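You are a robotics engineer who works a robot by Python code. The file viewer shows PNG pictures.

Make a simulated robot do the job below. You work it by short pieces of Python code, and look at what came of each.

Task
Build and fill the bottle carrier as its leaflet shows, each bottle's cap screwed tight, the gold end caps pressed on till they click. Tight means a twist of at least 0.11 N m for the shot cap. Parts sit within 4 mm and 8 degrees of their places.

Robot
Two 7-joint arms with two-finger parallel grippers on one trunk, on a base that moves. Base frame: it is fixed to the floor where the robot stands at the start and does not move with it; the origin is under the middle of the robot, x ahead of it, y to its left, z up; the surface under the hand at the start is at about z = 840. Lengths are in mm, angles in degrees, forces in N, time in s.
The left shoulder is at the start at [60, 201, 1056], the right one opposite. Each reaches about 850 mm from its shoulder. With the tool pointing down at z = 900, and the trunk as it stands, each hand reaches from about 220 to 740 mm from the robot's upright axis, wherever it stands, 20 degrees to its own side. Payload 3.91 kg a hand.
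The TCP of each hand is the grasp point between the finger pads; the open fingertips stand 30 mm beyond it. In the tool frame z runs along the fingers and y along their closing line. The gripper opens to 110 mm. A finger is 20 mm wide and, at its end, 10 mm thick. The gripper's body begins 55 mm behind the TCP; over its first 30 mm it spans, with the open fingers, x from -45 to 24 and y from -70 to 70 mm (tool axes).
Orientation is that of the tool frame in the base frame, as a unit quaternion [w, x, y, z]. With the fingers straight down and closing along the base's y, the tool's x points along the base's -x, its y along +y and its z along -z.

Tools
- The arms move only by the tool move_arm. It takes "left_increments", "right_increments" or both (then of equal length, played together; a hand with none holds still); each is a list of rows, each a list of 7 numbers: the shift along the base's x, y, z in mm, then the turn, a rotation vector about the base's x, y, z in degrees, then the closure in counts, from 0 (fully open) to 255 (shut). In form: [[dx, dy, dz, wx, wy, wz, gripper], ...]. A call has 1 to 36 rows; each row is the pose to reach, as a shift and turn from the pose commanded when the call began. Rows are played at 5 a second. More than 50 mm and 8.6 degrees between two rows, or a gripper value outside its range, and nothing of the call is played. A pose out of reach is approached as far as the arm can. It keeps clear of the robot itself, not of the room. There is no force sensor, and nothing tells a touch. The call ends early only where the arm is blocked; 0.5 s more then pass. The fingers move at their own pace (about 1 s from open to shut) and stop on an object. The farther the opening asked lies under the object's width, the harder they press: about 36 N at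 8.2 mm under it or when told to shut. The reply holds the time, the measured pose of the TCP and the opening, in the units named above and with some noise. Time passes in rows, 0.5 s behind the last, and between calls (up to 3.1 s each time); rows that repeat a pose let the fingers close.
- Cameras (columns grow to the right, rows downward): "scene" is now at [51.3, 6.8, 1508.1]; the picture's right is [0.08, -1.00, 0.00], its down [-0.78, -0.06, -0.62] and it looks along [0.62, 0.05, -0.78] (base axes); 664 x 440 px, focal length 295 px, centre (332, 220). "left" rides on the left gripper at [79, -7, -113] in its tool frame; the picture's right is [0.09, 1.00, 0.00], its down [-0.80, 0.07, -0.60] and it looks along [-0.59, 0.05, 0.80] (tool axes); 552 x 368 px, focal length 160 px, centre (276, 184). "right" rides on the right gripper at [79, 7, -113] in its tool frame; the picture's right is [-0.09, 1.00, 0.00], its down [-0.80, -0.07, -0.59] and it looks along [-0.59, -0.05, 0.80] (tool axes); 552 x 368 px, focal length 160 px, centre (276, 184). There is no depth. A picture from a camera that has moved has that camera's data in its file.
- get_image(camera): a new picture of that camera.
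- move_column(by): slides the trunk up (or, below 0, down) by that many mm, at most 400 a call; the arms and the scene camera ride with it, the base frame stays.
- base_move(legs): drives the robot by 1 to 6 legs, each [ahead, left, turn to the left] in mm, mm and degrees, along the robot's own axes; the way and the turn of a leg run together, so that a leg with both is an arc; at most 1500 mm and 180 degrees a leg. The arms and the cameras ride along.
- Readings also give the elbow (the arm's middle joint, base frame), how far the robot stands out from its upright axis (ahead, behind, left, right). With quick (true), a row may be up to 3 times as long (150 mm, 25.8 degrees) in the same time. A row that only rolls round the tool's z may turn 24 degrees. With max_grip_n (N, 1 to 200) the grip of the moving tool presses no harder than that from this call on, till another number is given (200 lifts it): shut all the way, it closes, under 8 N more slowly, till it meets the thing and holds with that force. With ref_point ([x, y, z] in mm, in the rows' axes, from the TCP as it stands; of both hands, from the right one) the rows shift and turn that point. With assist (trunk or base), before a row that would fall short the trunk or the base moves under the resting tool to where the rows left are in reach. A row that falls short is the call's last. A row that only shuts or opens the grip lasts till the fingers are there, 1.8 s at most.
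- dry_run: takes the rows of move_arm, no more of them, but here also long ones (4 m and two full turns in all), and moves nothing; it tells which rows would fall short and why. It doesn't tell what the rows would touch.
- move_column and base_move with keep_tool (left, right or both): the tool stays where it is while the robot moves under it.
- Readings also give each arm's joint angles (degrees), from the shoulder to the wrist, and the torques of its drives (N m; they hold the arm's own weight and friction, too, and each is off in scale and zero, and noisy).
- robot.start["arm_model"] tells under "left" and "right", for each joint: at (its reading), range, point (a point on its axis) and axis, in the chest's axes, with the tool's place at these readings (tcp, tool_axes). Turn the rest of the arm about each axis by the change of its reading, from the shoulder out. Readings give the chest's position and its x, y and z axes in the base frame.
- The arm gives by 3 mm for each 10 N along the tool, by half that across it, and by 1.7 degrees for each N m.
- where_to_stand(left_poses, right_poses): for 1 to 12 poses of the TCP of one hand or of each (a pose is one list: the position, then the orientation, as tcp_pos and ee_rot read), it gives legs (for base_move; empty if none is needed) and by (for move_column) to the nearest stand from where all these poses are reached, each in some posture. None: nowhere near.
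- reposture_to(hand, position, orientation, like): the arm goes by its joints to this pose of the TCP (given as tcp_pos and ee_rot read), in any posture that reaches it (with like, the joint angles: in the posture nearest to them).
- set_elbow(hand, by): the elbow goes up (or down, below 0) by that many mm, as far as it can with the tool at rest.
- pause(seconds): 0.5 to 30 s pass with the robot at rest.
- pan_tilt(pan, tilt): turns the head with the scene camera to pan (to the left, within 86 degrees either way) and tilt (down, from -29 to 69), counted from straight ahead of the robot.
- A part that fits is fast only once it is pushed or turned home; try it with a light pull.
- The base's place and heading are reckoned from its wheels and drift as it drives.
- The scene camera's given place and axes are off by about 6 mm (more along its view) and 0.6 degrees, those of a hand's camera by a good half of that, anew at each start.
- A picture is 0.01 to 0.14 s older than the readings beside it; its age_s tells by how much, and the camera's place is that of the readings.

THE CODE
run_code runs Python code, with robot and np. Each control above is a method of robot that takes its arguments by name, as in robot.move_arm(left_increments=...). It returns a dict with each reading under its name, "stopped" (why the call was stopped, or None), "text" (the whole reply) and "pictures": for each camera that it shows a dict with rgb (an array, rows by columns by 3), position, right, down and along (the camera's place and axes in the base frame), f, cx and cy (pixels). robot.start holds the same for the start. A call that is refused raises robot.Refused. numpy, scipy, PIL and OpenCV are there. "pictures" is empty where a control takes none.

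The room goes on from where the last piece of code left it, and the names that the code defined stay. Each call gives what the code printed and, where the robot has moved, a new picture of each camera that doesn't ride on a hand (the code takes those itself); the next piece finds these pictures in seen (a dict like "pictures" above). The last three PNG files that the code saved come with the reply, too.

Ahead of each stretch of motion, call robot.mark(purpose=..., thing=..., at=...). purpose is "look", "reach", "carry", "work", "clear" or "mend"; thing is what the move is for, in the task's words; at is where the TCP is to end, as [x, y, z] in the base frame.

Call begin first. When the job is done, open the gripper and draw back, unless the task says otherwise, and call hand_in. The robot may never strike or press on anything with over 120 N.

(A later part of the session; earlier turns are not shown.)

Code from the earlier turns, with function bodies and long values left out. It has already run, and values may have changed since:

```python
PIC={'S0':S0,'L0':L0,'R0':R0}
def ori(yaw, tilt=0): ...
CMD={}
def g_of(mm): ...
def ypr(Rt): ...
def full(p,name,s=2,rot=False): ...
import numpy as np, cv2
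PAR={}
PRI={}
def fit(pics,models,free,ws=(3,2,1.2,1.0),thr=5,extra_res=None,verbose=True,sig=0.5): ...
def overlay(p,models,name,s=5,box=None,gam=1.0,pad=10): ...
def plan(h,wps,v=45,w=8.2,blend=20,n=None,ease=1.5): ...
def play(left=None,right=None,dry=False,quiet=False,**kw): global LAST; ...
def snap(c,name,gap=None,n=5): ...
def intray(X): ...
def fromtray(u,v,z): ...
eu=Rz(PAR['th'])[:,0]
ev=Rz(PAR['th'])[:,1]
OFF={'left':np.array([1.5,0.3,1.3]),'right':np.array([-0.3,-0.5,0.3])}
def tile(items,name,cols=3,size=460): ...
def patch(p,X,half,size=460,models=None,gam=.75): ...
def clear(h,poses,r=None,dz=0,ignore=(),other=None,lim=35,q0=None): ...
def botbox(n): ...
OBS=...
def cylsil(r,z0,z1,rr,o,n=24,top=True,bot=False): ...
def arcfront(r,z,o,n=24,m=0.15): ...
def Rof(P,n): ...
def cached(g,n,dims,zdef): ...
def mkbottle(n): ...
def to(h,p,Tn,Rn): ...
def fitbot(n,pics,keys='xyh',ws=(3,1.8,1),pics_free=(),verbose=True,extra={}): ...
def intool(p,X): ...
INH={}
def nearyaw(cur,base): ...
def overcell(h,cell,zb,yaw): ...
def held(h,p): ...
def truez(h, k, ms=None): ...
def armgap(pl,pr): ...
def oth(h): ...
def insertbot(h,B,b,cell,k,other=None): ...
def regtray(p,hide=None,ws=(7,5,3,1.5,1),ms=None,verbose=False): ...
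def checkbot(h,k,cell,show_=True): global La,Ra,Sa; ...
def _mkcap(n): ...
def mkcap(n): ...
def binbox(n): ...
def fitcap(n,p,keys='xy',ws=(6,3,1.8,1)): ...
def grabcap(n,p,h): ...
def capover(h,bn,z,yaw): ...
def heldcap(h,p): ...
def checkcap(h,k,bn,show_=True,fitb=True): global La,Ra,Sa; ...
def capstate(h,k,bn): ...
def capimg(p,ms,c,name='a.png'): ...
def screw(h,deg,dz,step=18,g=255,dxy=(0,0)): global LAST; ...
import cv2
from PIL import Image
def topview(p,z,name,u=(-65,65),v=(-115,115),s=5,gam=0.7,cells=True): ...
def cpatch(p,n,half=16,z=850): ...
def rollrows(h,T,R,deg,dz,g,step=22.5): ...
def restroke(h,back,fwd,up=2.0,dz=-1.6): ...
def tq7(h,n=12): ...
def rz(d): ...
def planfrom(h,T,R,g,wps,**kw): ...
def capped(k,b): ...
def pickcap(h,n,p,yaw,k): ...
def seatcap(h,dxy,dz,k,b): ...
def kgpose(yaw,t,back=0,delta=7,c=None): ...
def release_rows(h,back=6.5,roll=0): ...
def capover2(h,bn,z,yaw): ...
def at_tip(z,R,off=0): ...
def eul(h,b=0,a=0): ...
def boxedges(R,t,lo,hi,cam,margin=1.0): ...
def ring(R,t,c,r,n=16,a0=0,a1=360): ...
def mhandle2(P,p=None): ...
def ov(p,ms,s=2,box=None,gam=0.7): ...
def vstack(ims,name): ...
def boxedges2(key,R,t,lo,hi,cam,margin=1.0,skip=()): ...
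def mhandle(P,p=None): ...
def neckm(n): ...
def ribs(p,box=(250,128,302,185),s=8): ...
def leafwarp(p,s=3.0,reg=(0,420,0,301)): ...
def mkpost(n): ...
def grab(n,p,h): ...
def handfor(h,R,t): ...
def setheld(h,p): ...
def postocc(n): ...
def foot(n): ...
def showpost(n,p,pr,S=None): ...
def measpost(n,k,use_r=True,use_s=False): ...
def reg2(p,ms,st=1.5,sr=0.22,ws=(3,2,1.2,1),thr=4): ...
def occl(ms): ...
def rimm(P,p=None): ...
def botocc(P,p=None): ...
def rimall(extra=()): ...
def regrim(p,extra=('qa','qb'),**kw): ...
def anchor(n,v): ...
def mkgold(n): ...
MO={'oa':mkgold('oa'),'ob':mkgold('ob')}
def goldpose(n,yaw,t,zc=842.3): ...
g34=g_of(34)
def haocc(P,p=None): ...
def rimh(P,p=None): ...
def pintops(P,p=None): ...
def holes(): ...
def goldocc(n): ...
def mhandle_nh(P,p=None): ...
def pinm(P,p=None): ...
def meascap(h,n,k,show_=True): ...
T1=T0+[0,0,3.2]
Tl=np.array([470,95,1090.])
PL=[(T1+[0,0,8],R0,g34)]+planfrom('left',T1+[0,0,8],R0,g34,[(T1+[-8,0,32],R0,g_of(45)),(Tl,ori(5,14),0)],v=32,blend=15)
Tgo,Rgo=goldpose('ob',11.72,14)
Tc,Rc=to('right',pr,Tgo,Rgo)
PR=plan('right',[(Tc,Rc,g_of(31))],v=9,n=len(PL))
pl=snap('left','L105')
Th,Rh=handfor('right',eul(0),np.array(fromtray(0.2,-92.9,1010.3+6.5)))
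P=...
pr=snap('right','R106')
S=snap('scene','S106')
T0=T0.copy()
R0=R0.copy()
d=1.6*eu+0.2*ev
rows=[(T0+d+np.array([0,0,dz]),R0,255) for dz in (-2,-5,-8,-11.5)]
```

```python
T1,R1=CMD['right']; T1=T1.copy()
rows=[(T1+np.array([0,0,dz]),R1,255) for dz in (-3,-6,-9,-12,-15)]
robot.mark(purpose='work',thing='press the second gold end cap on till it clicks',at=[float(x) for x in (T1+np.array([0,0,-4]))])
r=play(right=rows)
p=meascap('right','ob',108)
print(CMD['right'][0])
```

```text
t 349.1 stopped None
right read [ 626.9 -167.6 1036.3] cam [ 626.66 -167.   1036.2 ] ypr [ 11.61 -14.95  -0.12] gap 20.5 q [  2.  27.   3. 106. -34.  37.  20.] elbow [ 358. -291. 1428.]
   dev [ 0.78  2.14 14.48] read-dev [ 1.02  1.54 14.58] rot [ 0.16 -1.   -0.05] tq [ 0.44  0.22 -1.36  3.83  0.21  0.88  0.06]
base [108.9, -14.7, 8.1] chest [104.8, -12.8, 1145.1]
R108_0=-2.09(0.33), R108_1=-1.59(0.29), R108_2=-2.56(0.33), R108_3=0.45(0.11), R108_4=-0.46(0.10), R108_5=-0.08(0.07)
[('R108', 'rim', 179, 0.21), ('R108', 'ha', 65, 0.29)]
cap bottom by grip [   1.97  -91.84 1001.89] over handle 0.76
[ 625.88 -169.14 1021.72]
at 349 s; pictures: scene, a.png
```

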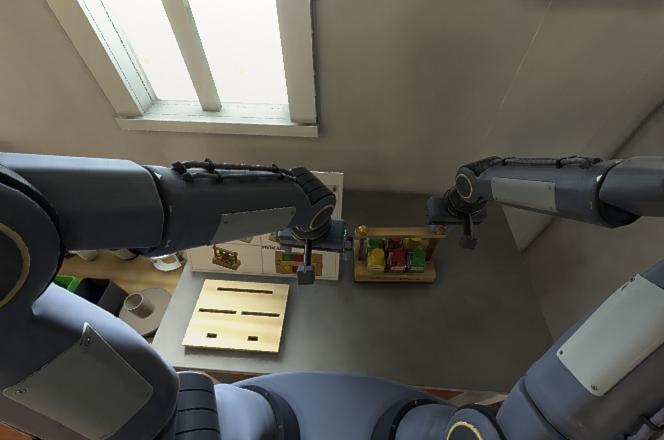

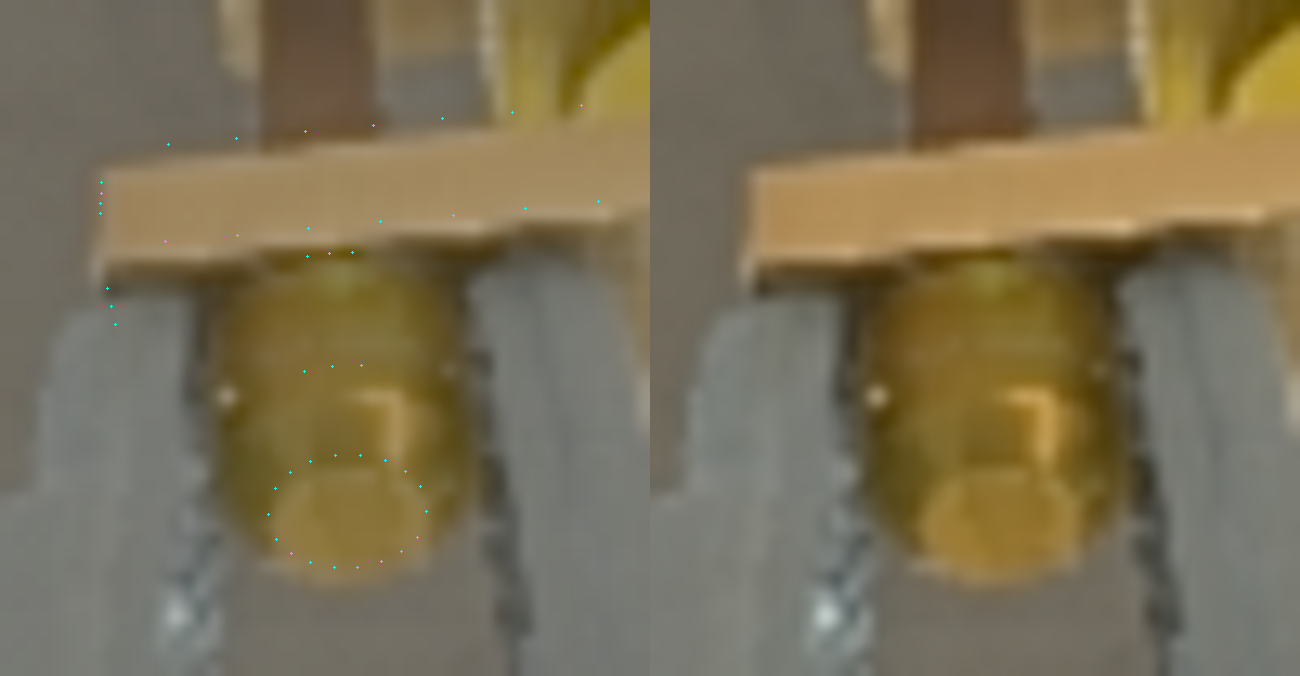

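```python
T2,R2=CMD['right']; T2=T2.copy()
rows=[(T2+np.array([0,0,dz]),R2,255) for dz in (4.5,10,14.5,17)]
robot.mark(purpose='work',thing='light pull on the second gold end cap to check its click',at=[float(x) for x in rows[-1][0]])
r=play(right=rows)
p=meascap('right','ob',109,False)
Image.fromarray(np.hstack([ribs(PIC[k],box=(250,85,300,182),s=9) for k in ('R107','R108','R109')])).save('a.png')
print(CMD['right'][0])
```

```text
t 350.2 stopped None
right read [ 626.5 -170.2 1038.9] cam [ 625.76 -168.36 1038.93] ypr [ 11.61 -14.22   0.07] gap 19.9 q [  2.  26.   3. 106. -33.  39.  19.] elbow [ 353. -289. 1432.]
   dev [-0.12  0.78  0.2 ] read-dev [ 0.62 -1.06  0.18] rot [ 0.19 -0.24  0.  ] tq [ -4.04 -17.54   1.39  -6.39  -0.16   0.1    0.05]
base [108.9, -14.6, 8.1] chest [108.5, -12.4, 1143.4]
R109_0=-2.01(0.38), R109_1=-1.33(0.34), R109_2=-1.26(0.41), R109_3=0.23(0.12), R109_4=-0.40(0.12), R109_5=0.01(0.07)
[('R109', 'rim', 179, 0.21), ('R109', 'ha', 54, 0.44)]
cap bottom by grip [   0.49  -92.75 1005.81] over handle 4.69
[ 625.88 -169.14 1038.72]
at 350 s; pictures: scene, a.png
```

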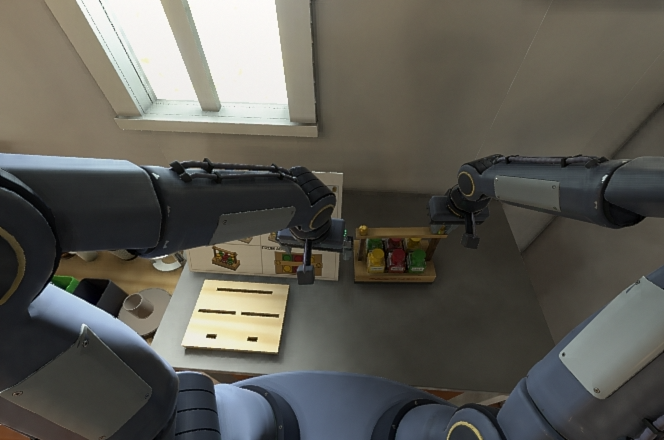

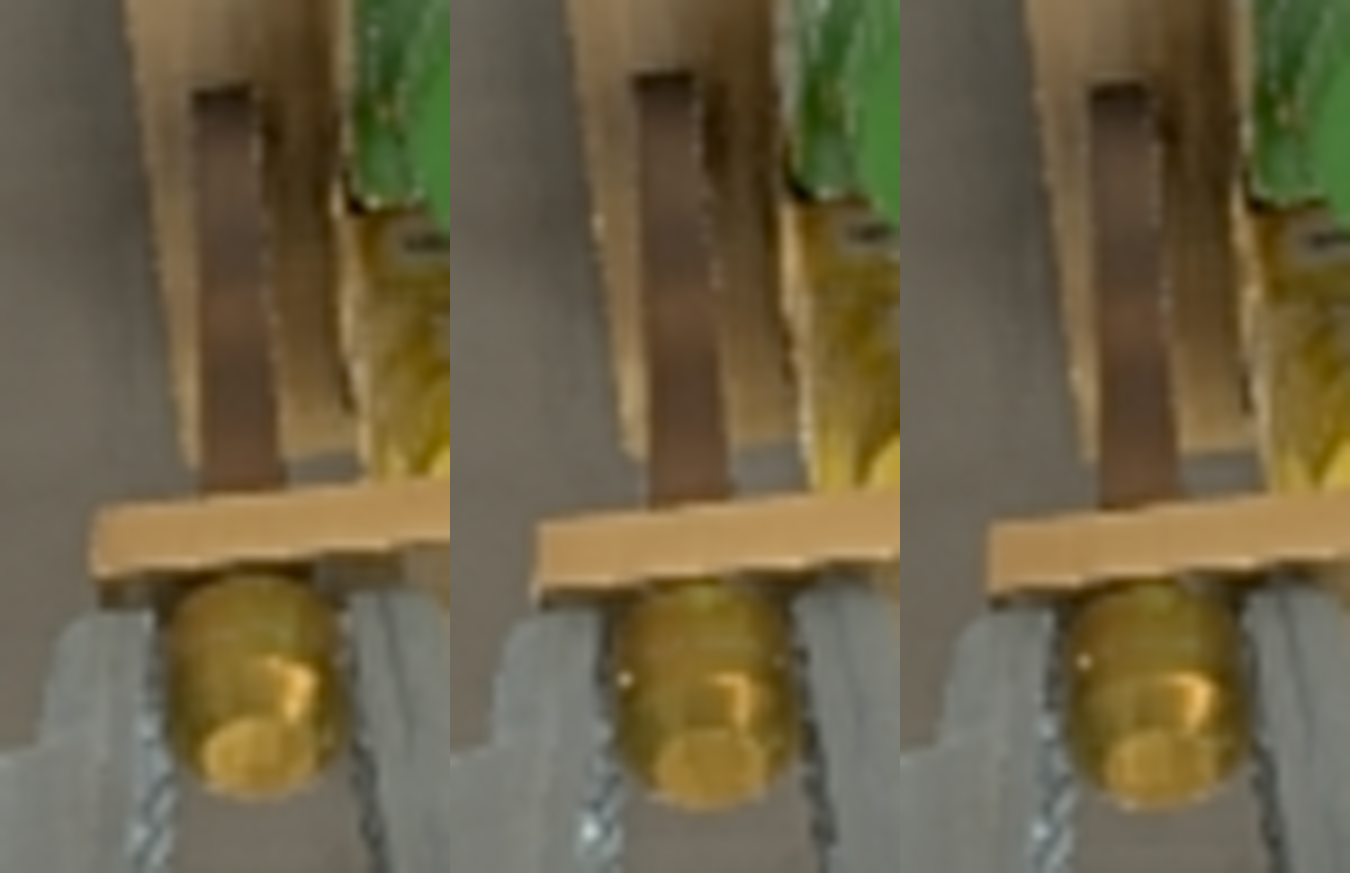

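```python
ks=[k for k in PIC if k[0]=='L' and k[1:].isdigit() and int(k[1:])>=96]
print(ks)
ims=[ribs(PIC[k],box=(252,128,302,182),s=5) for k in ks]
ims2=[ribs(PIC[k],box=(252,128,302,182),s=5) for k in ('R106','R107','R108','R109')]
W=max(len(ims),len(ims2))
z=np.zeros_like(ims[0])
ims=ims[-6:]
Image.fromarray(np.vstack([np.hstack(ims+[z]*(6-len(ims))),np.hstack(ims2+[z]*2)])).save('a.png')
print({k:round(v,2) for k,v in PAR.items() if k.startswith(('ha','ob','oa'))})
```

```text
['L96', 'L98', 'L99', 'L100', 'L101', 'L102', 'L104', 'L105']
{'hax': 611.44, 'hay': -76.75, 'haz': 1001.12, 'hah': 101.94, 'hab': 0, 'haa': 0, 'haL': 219.51, 'haW': 24.24, 'haT': 11.63, 'has': 92.67, 'har': 5.28, 'oax': 591.89, 'oay': 12.54, 'oaz': 1002.49, 'oab': -0.73, 'oaa': -0.17, 'obx': 629.66, 'oby': -168.55, 'obz': 1005.81, 'obb': -0.64, 'oba': 0.42, 'oah': 0.04, 'obh': 0.01}
at 350 s; pictures: a.png
```

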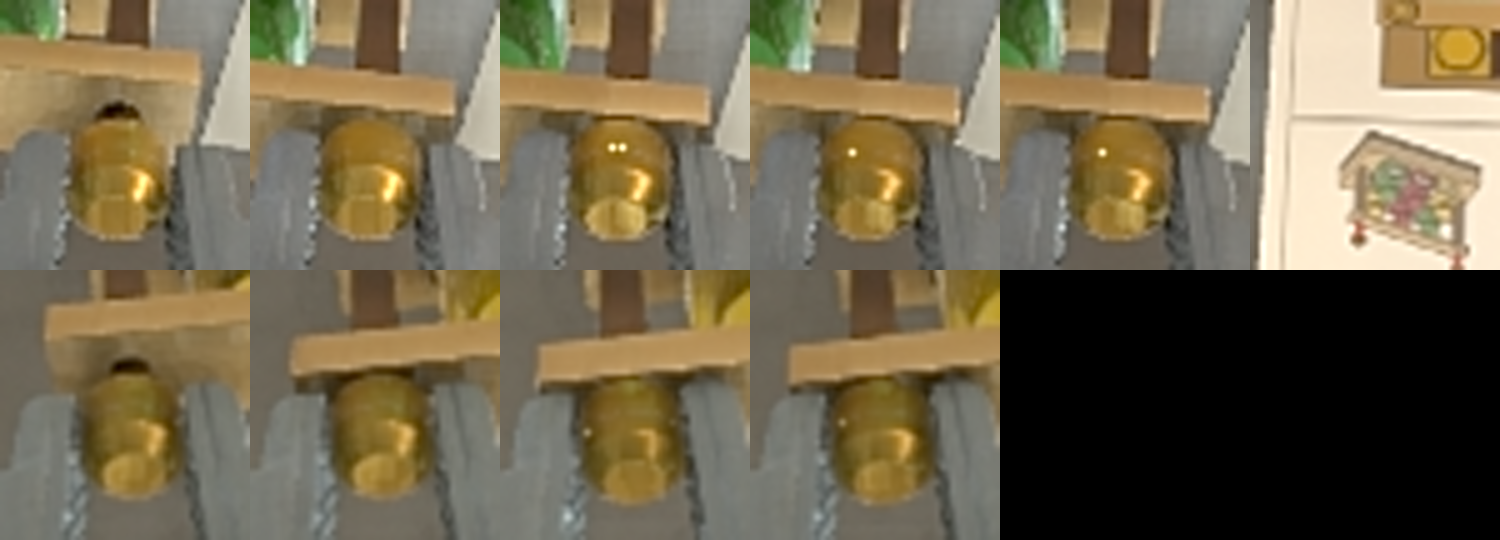

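```python
T3,R3=CMD['right']; T3=T3.copy()
d=0.3*eu+0.0*ev
rows=[(T3+d+np.array([0,0,dz]),R3,255) for dz in (-3,-6,-8.5)]
robot.mark(purpose='work',thing='push the right post with its end cap back home',at=[float(x) for x in (T3+d+np.array([0,0,-4]))])
r=play(right=rows)
p=meascap('right','ob',110,False)
Image.fromarray(np.hstack([ribs(PIC[k],box=(250,85,300,182),s=9) for k in ('R108','R109','R110')])).save('a.png')
print(CMD['right'][0])
```

```text
t 351.0 stopped None
right read [ 627.1 -168.1 1037.1] cam [ 625.91 -168.21 1036.08] ypr [ 11.65 -14.24   0.  ] gap 19.9 q [  2.  26.   3. 105. -34.  38.  20.] elbow [ 359. -290. 1428.]
   dev [-0.26  0.87  5.85] read-dev [0.92 0.98 6.88] rot [ 0.13 -0.27  0.02] tq [ -2.21 -10.18   0.05  -2.8   -0.14   0.08   0.1 ]
base [108.9, -14.7, 8.1] chest [106.4, -12.7, 1144.9]
R110_0=-1.37(0.36), R110_1=-1.78(0.31), R110_2=-1.89(0.38), R110_3=0.48(0.11), R110_4=-0.46(0.11), R110_5=-0.11(0.08)
[('R110', 'rim', 177, 0.19), ('R110', 'ha', 66, 0.36)]
cap bottom by grip [   1.27  -93.12 1002.35] over handle 1.23
[ 626.18 -169.08 1030.22]
at 351 s; pictures: scene, a.png
```

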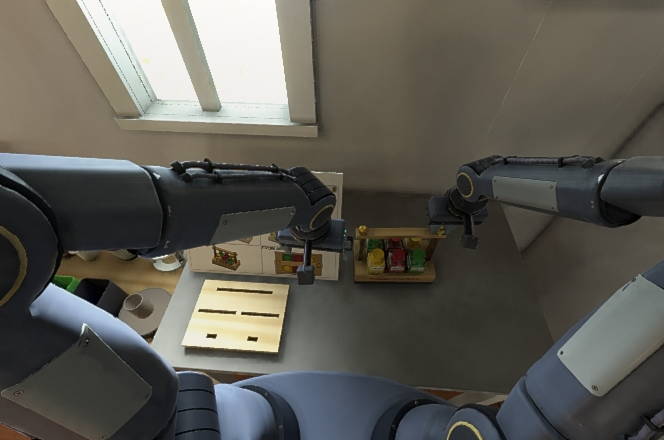

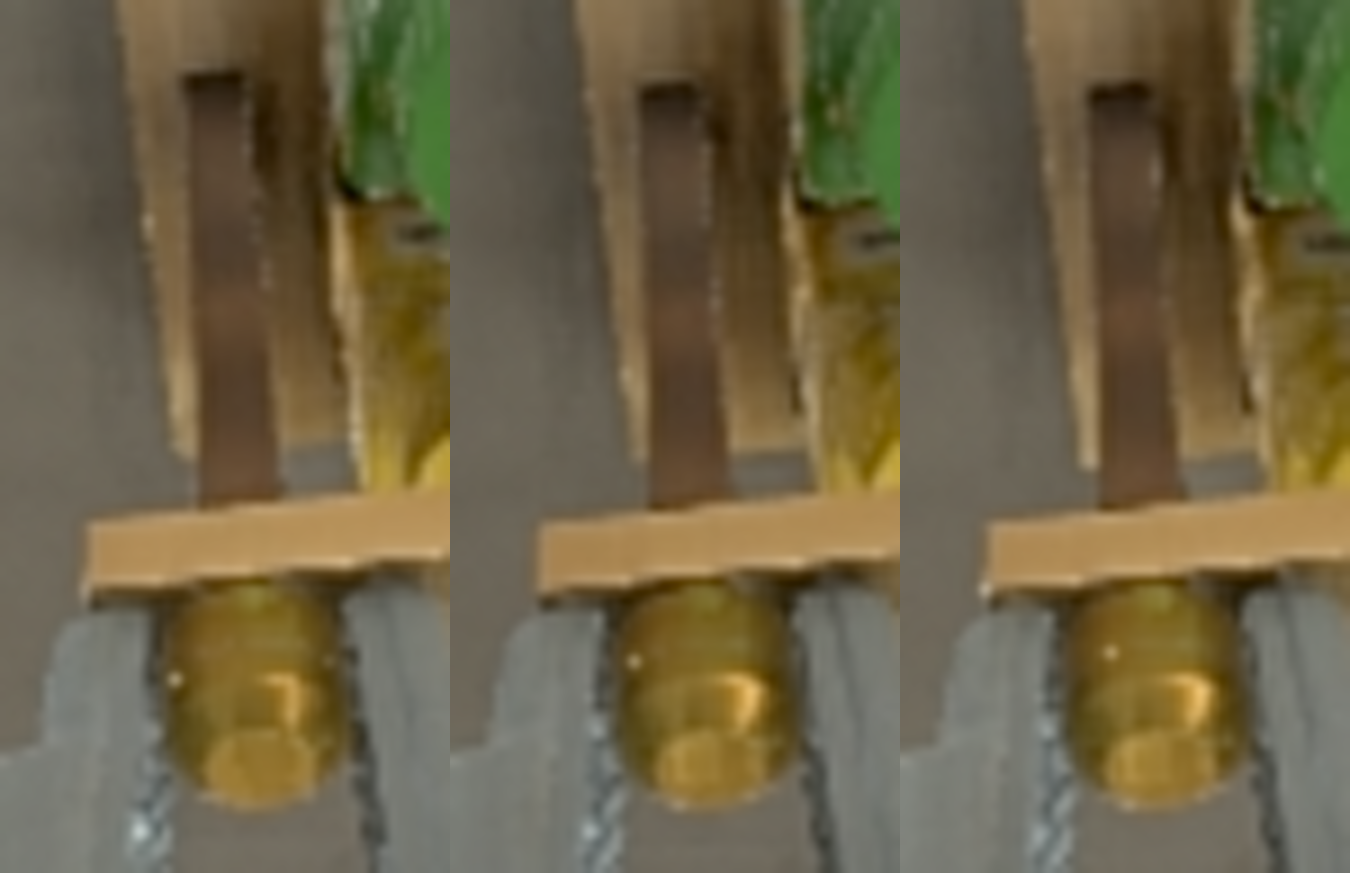

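```python
T4,R4=CMD['right']; T4=T4.copy()
Ta=T4+np.array([0,0,4.3])
Tend=np.array([510.,-270.,1090.])
pre=[(Ta,R4,255),(Ta,R4,g34)]
rest=planfrom('right',Ta,R4,g34,[(Ta+np.array([0,0,42]),R4,g34),(Tend,R4,0)],v=40,blend=15)
rows=pre+list(rest)
for T,R,g in rows: print(np.round(T,1),g)
try: print(clear('right',rows,other='left'))
except Exception as e: print('clear',repr(e))
```

```text
[ 626.2 -169.1 1034.5] 255
[ 626.2 -169.1 1034.5] 176.0
[ 626.2 -169.1 1046.1] 176.0
[ 620.8 -173.7 1075.5] 169.7959909537837
[ 595.  -196.2 1080.1] 128.7318369095379
[ 568.8 -218.9 1083.2] 89.12204093737229
[ 542.7 -241.6 1086.2] 49.51224496520704
[ 518.7 -262.4 1089. ] 13.20326532405528
[ 510. -270. 1090.] 0.0
right 9 rows; ik err 0.0 min elbow 104.0 J7 -4.0 20.0 end [ 12.  -1.  -0. 122. -23.  42.  -4.] {'fing-qa': (0, 0), 'fing-ha': (1, 1)}
[ 12.26  -0.63  -0.27 122.39 -22.85  42.21  -3.61]
at 351 s; pictures: none, as the robot has not moved
```

```python
rest=planfrom('right',Ta,R4,g34,[(Ta+np.array([0,0,48]),R4,g34),(Tend,R4,0)],v=36,blend=12)
rows=pre+list(rest)
for T,R,g in rows: print(np.round(T,1),round(g))
robot.mark(purpose='clear',thing='let go of the second gold end cap and draw back',at=[float(x) for x in Tend])
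r=play(right=rows)
INH.pop('right',None)
pr=snap('right','R111'); pl=snap('left','L111'); ps=snap('scene','S111')
def crop(p,box,s):
    im=p['f32'][box[1]:box[3],box[0]:box[2]]
    im=cv2.resize(im,None,fx=s,fy=s,interpolation=cv2.INTER_CUBIC)
    return (np.clip(im/255*1.15,0,1)**0.85*255).astype(np.uint8)
Image.fromarray(crop(ps,(335,200,465,300),9)).save('a.png')
full(pr,'b.png',2); full(pl,'c.png',2)
```

```text
[ 626.2 -169.1 1034.5] 255
[ 626.2 -169.1 1034.5] 176
[ 626.2 -169.1 1046.5] 176
[ 624.2 -170.8 1078.9] 176
[ 598.1 -193.5 1084.3] 133
[ 571.  -217.  1086.1] 92
[ 543.9 -240.6 1087.8] 51
[ 519.  -262.2 1089.4] 14
[ 510. -270. 1090.] 0
t 353.7 stopped None
right read [ 509.8 -271.5 1090.7] cam [ 509.33 -270.24 1090.31] ypr [ 11.6  -14.31   0.03] gap 109.9 q [ 13.  -2.   0. 123. -22.  42.  -4.] elbow [ 203. -320. 1463.]
   dev [-0.67 -0.24  0.31] read-dev [-0.2 -1.5  0.7] rot [ 0.17 -0.34 -0.02] tq [-1.76 -8.07  1.2  -7.23 -0.05  0.02  0.11]
base [108.9, -14.6, 8.1] chest [106.7, -13.0, 1144.6]
at 354 s; pictures: scene, a.png, b.png, c.png
```

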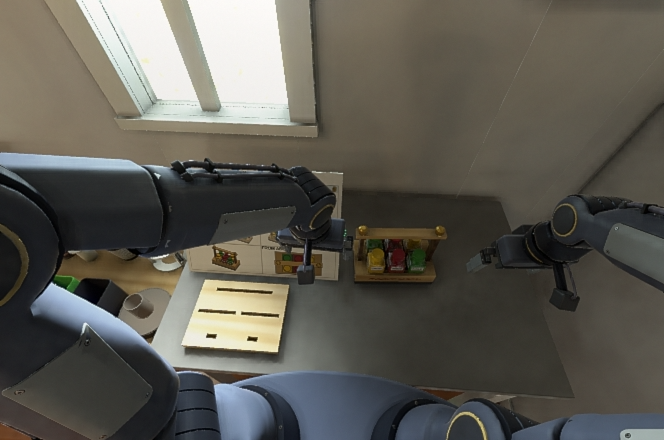

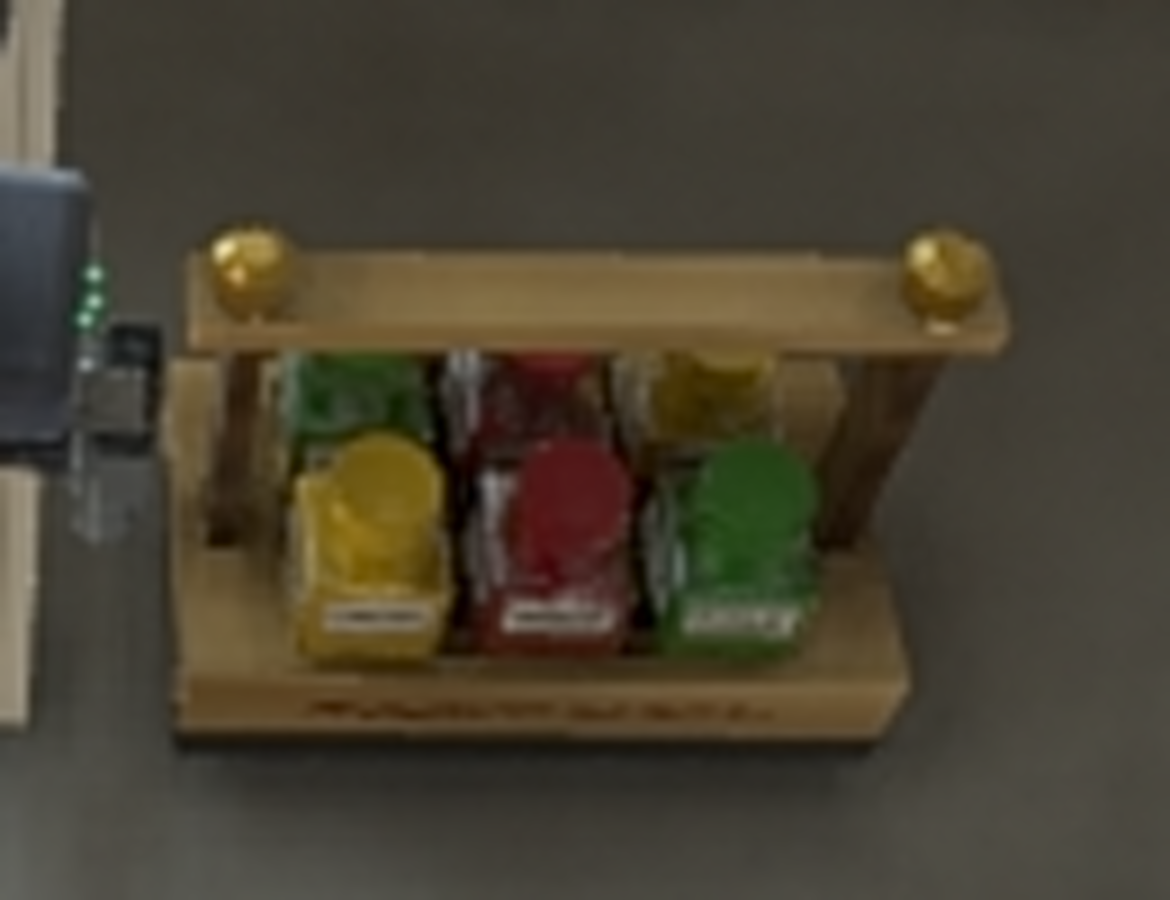

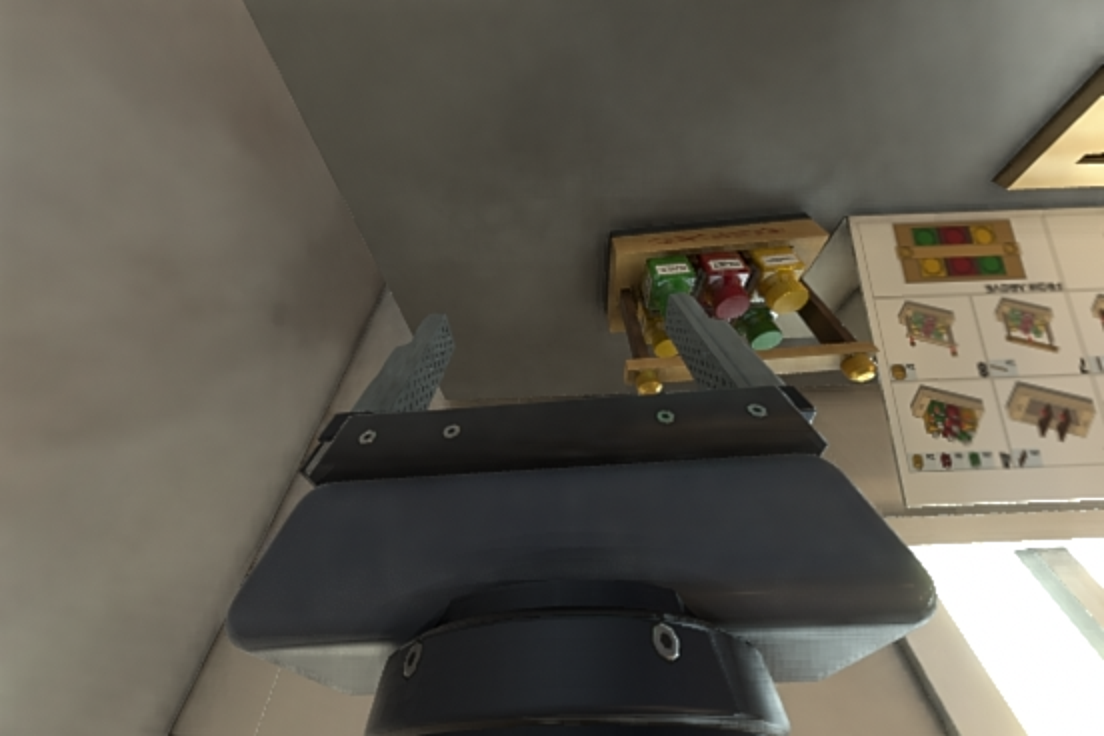

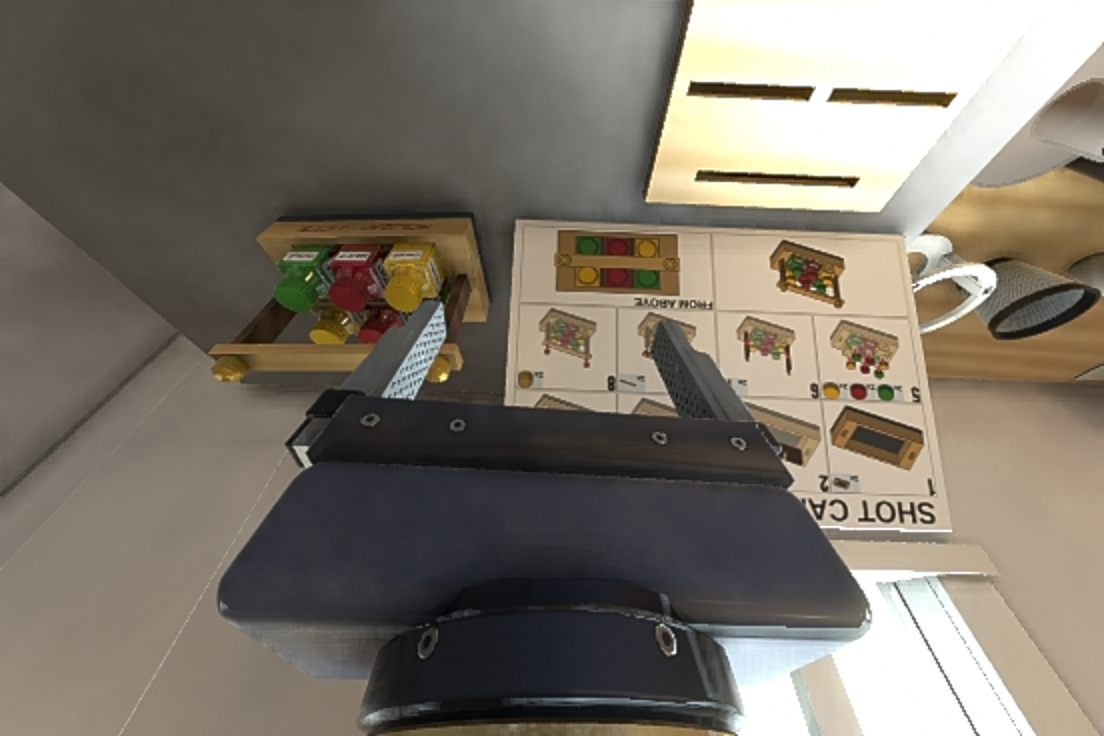

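```python
out=[]
for p,box,s in ((pr,(295,100,445,205),7),(pl,(95,100,255,205),7)):
    try:
        reg2(p,{'rim':rimh,'ha':mhandle_nh},st=2.0,sr=0.3,ws=(3,2,1.2,1))
    except Exception as e: print('reg',repr(e))
for n,v in (('oa',92.8),('ob',-92.6)):
    X=fromtray(1.0,v,1001.8)
    for k,x in zip('xyz',X): PAR[n+k]=float(x)
    PAR[n+'a']=PAR[n+'b']=0.
for p,box,s,nm in ((pr,(295,100,445,205),8,'a.png'),(pl,(95,100,255,205),8,'b.png')):
    b=overlay(p,{'rim':rimh,'ha':mhandle_nh,'oa':MO['oa'],'ob':MO['ob']},None,s=s,box=box,gam=0.7)
    Image.fromarray(np.array(b)).rotate(180).save(nm)
```

```text
R111_0=-1.44(1.01), R111_1=-0.77(0.65), R111_2=0.45(0.69), R111_3=0.06(0.13), R111_4=0.02(0.20), R111_5=0.06(0.15)
[('R111', 'rim', 134, 0.2), ('R111', 'ha', 39, 0.1)]
L111_0=-1.05(0.95), L111_1=-1.06(0.71), L111_2=-0.44(0.78), L111_3=-0.01(0.15), L111_4=0.17(0.19), L111_5=0.12(0.14)
[('L111', 'rim', 135, 0.19), ('L111', 'ha', 46, 0.2)]
at 354 s; pictures: a.png, b.png
```

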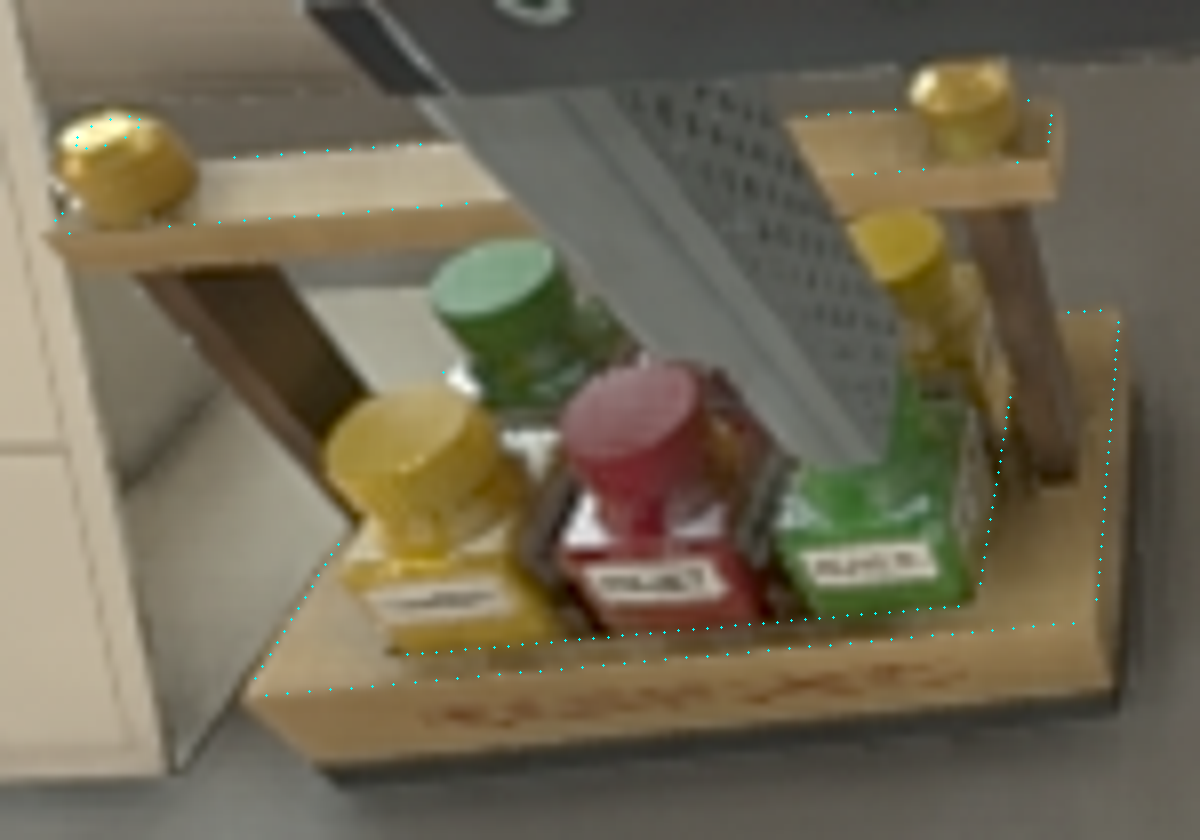

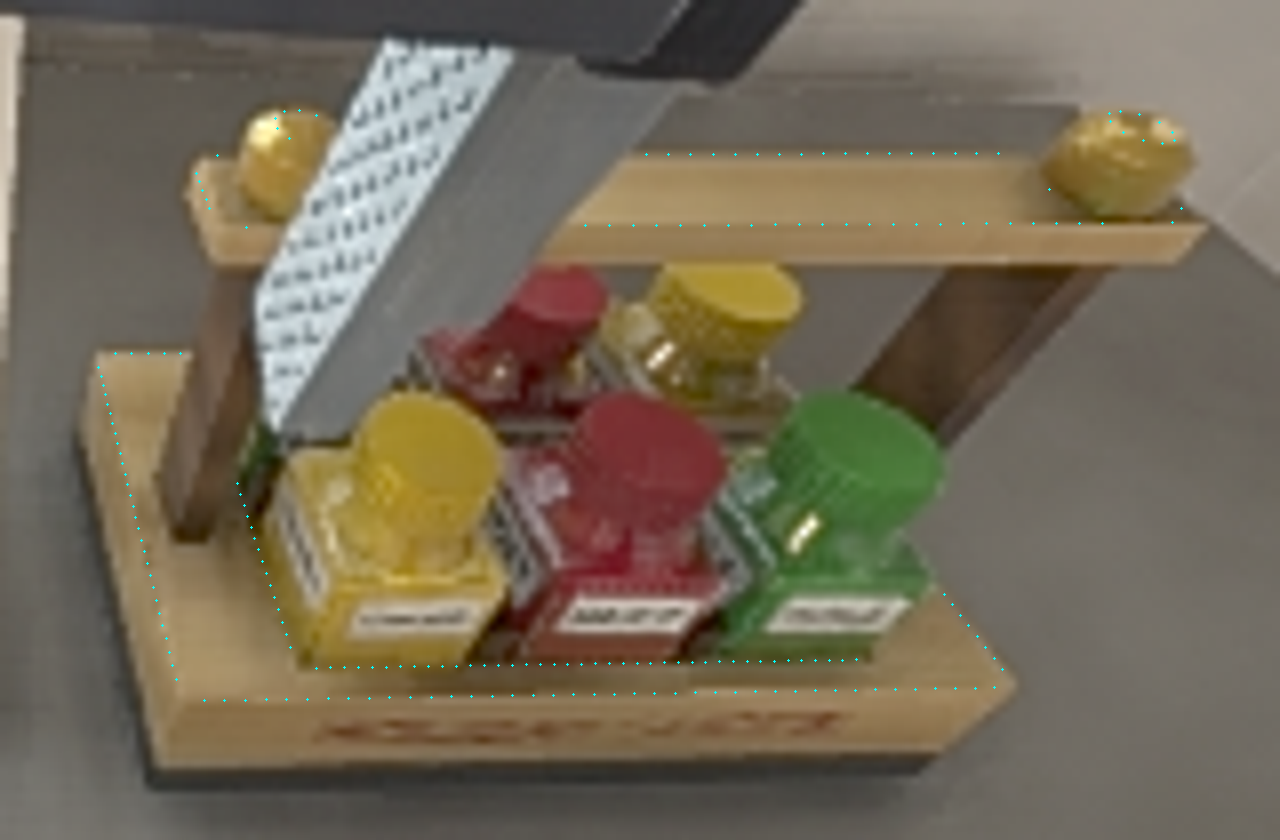

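Request:
hand_in()

```text
Handed in.
```

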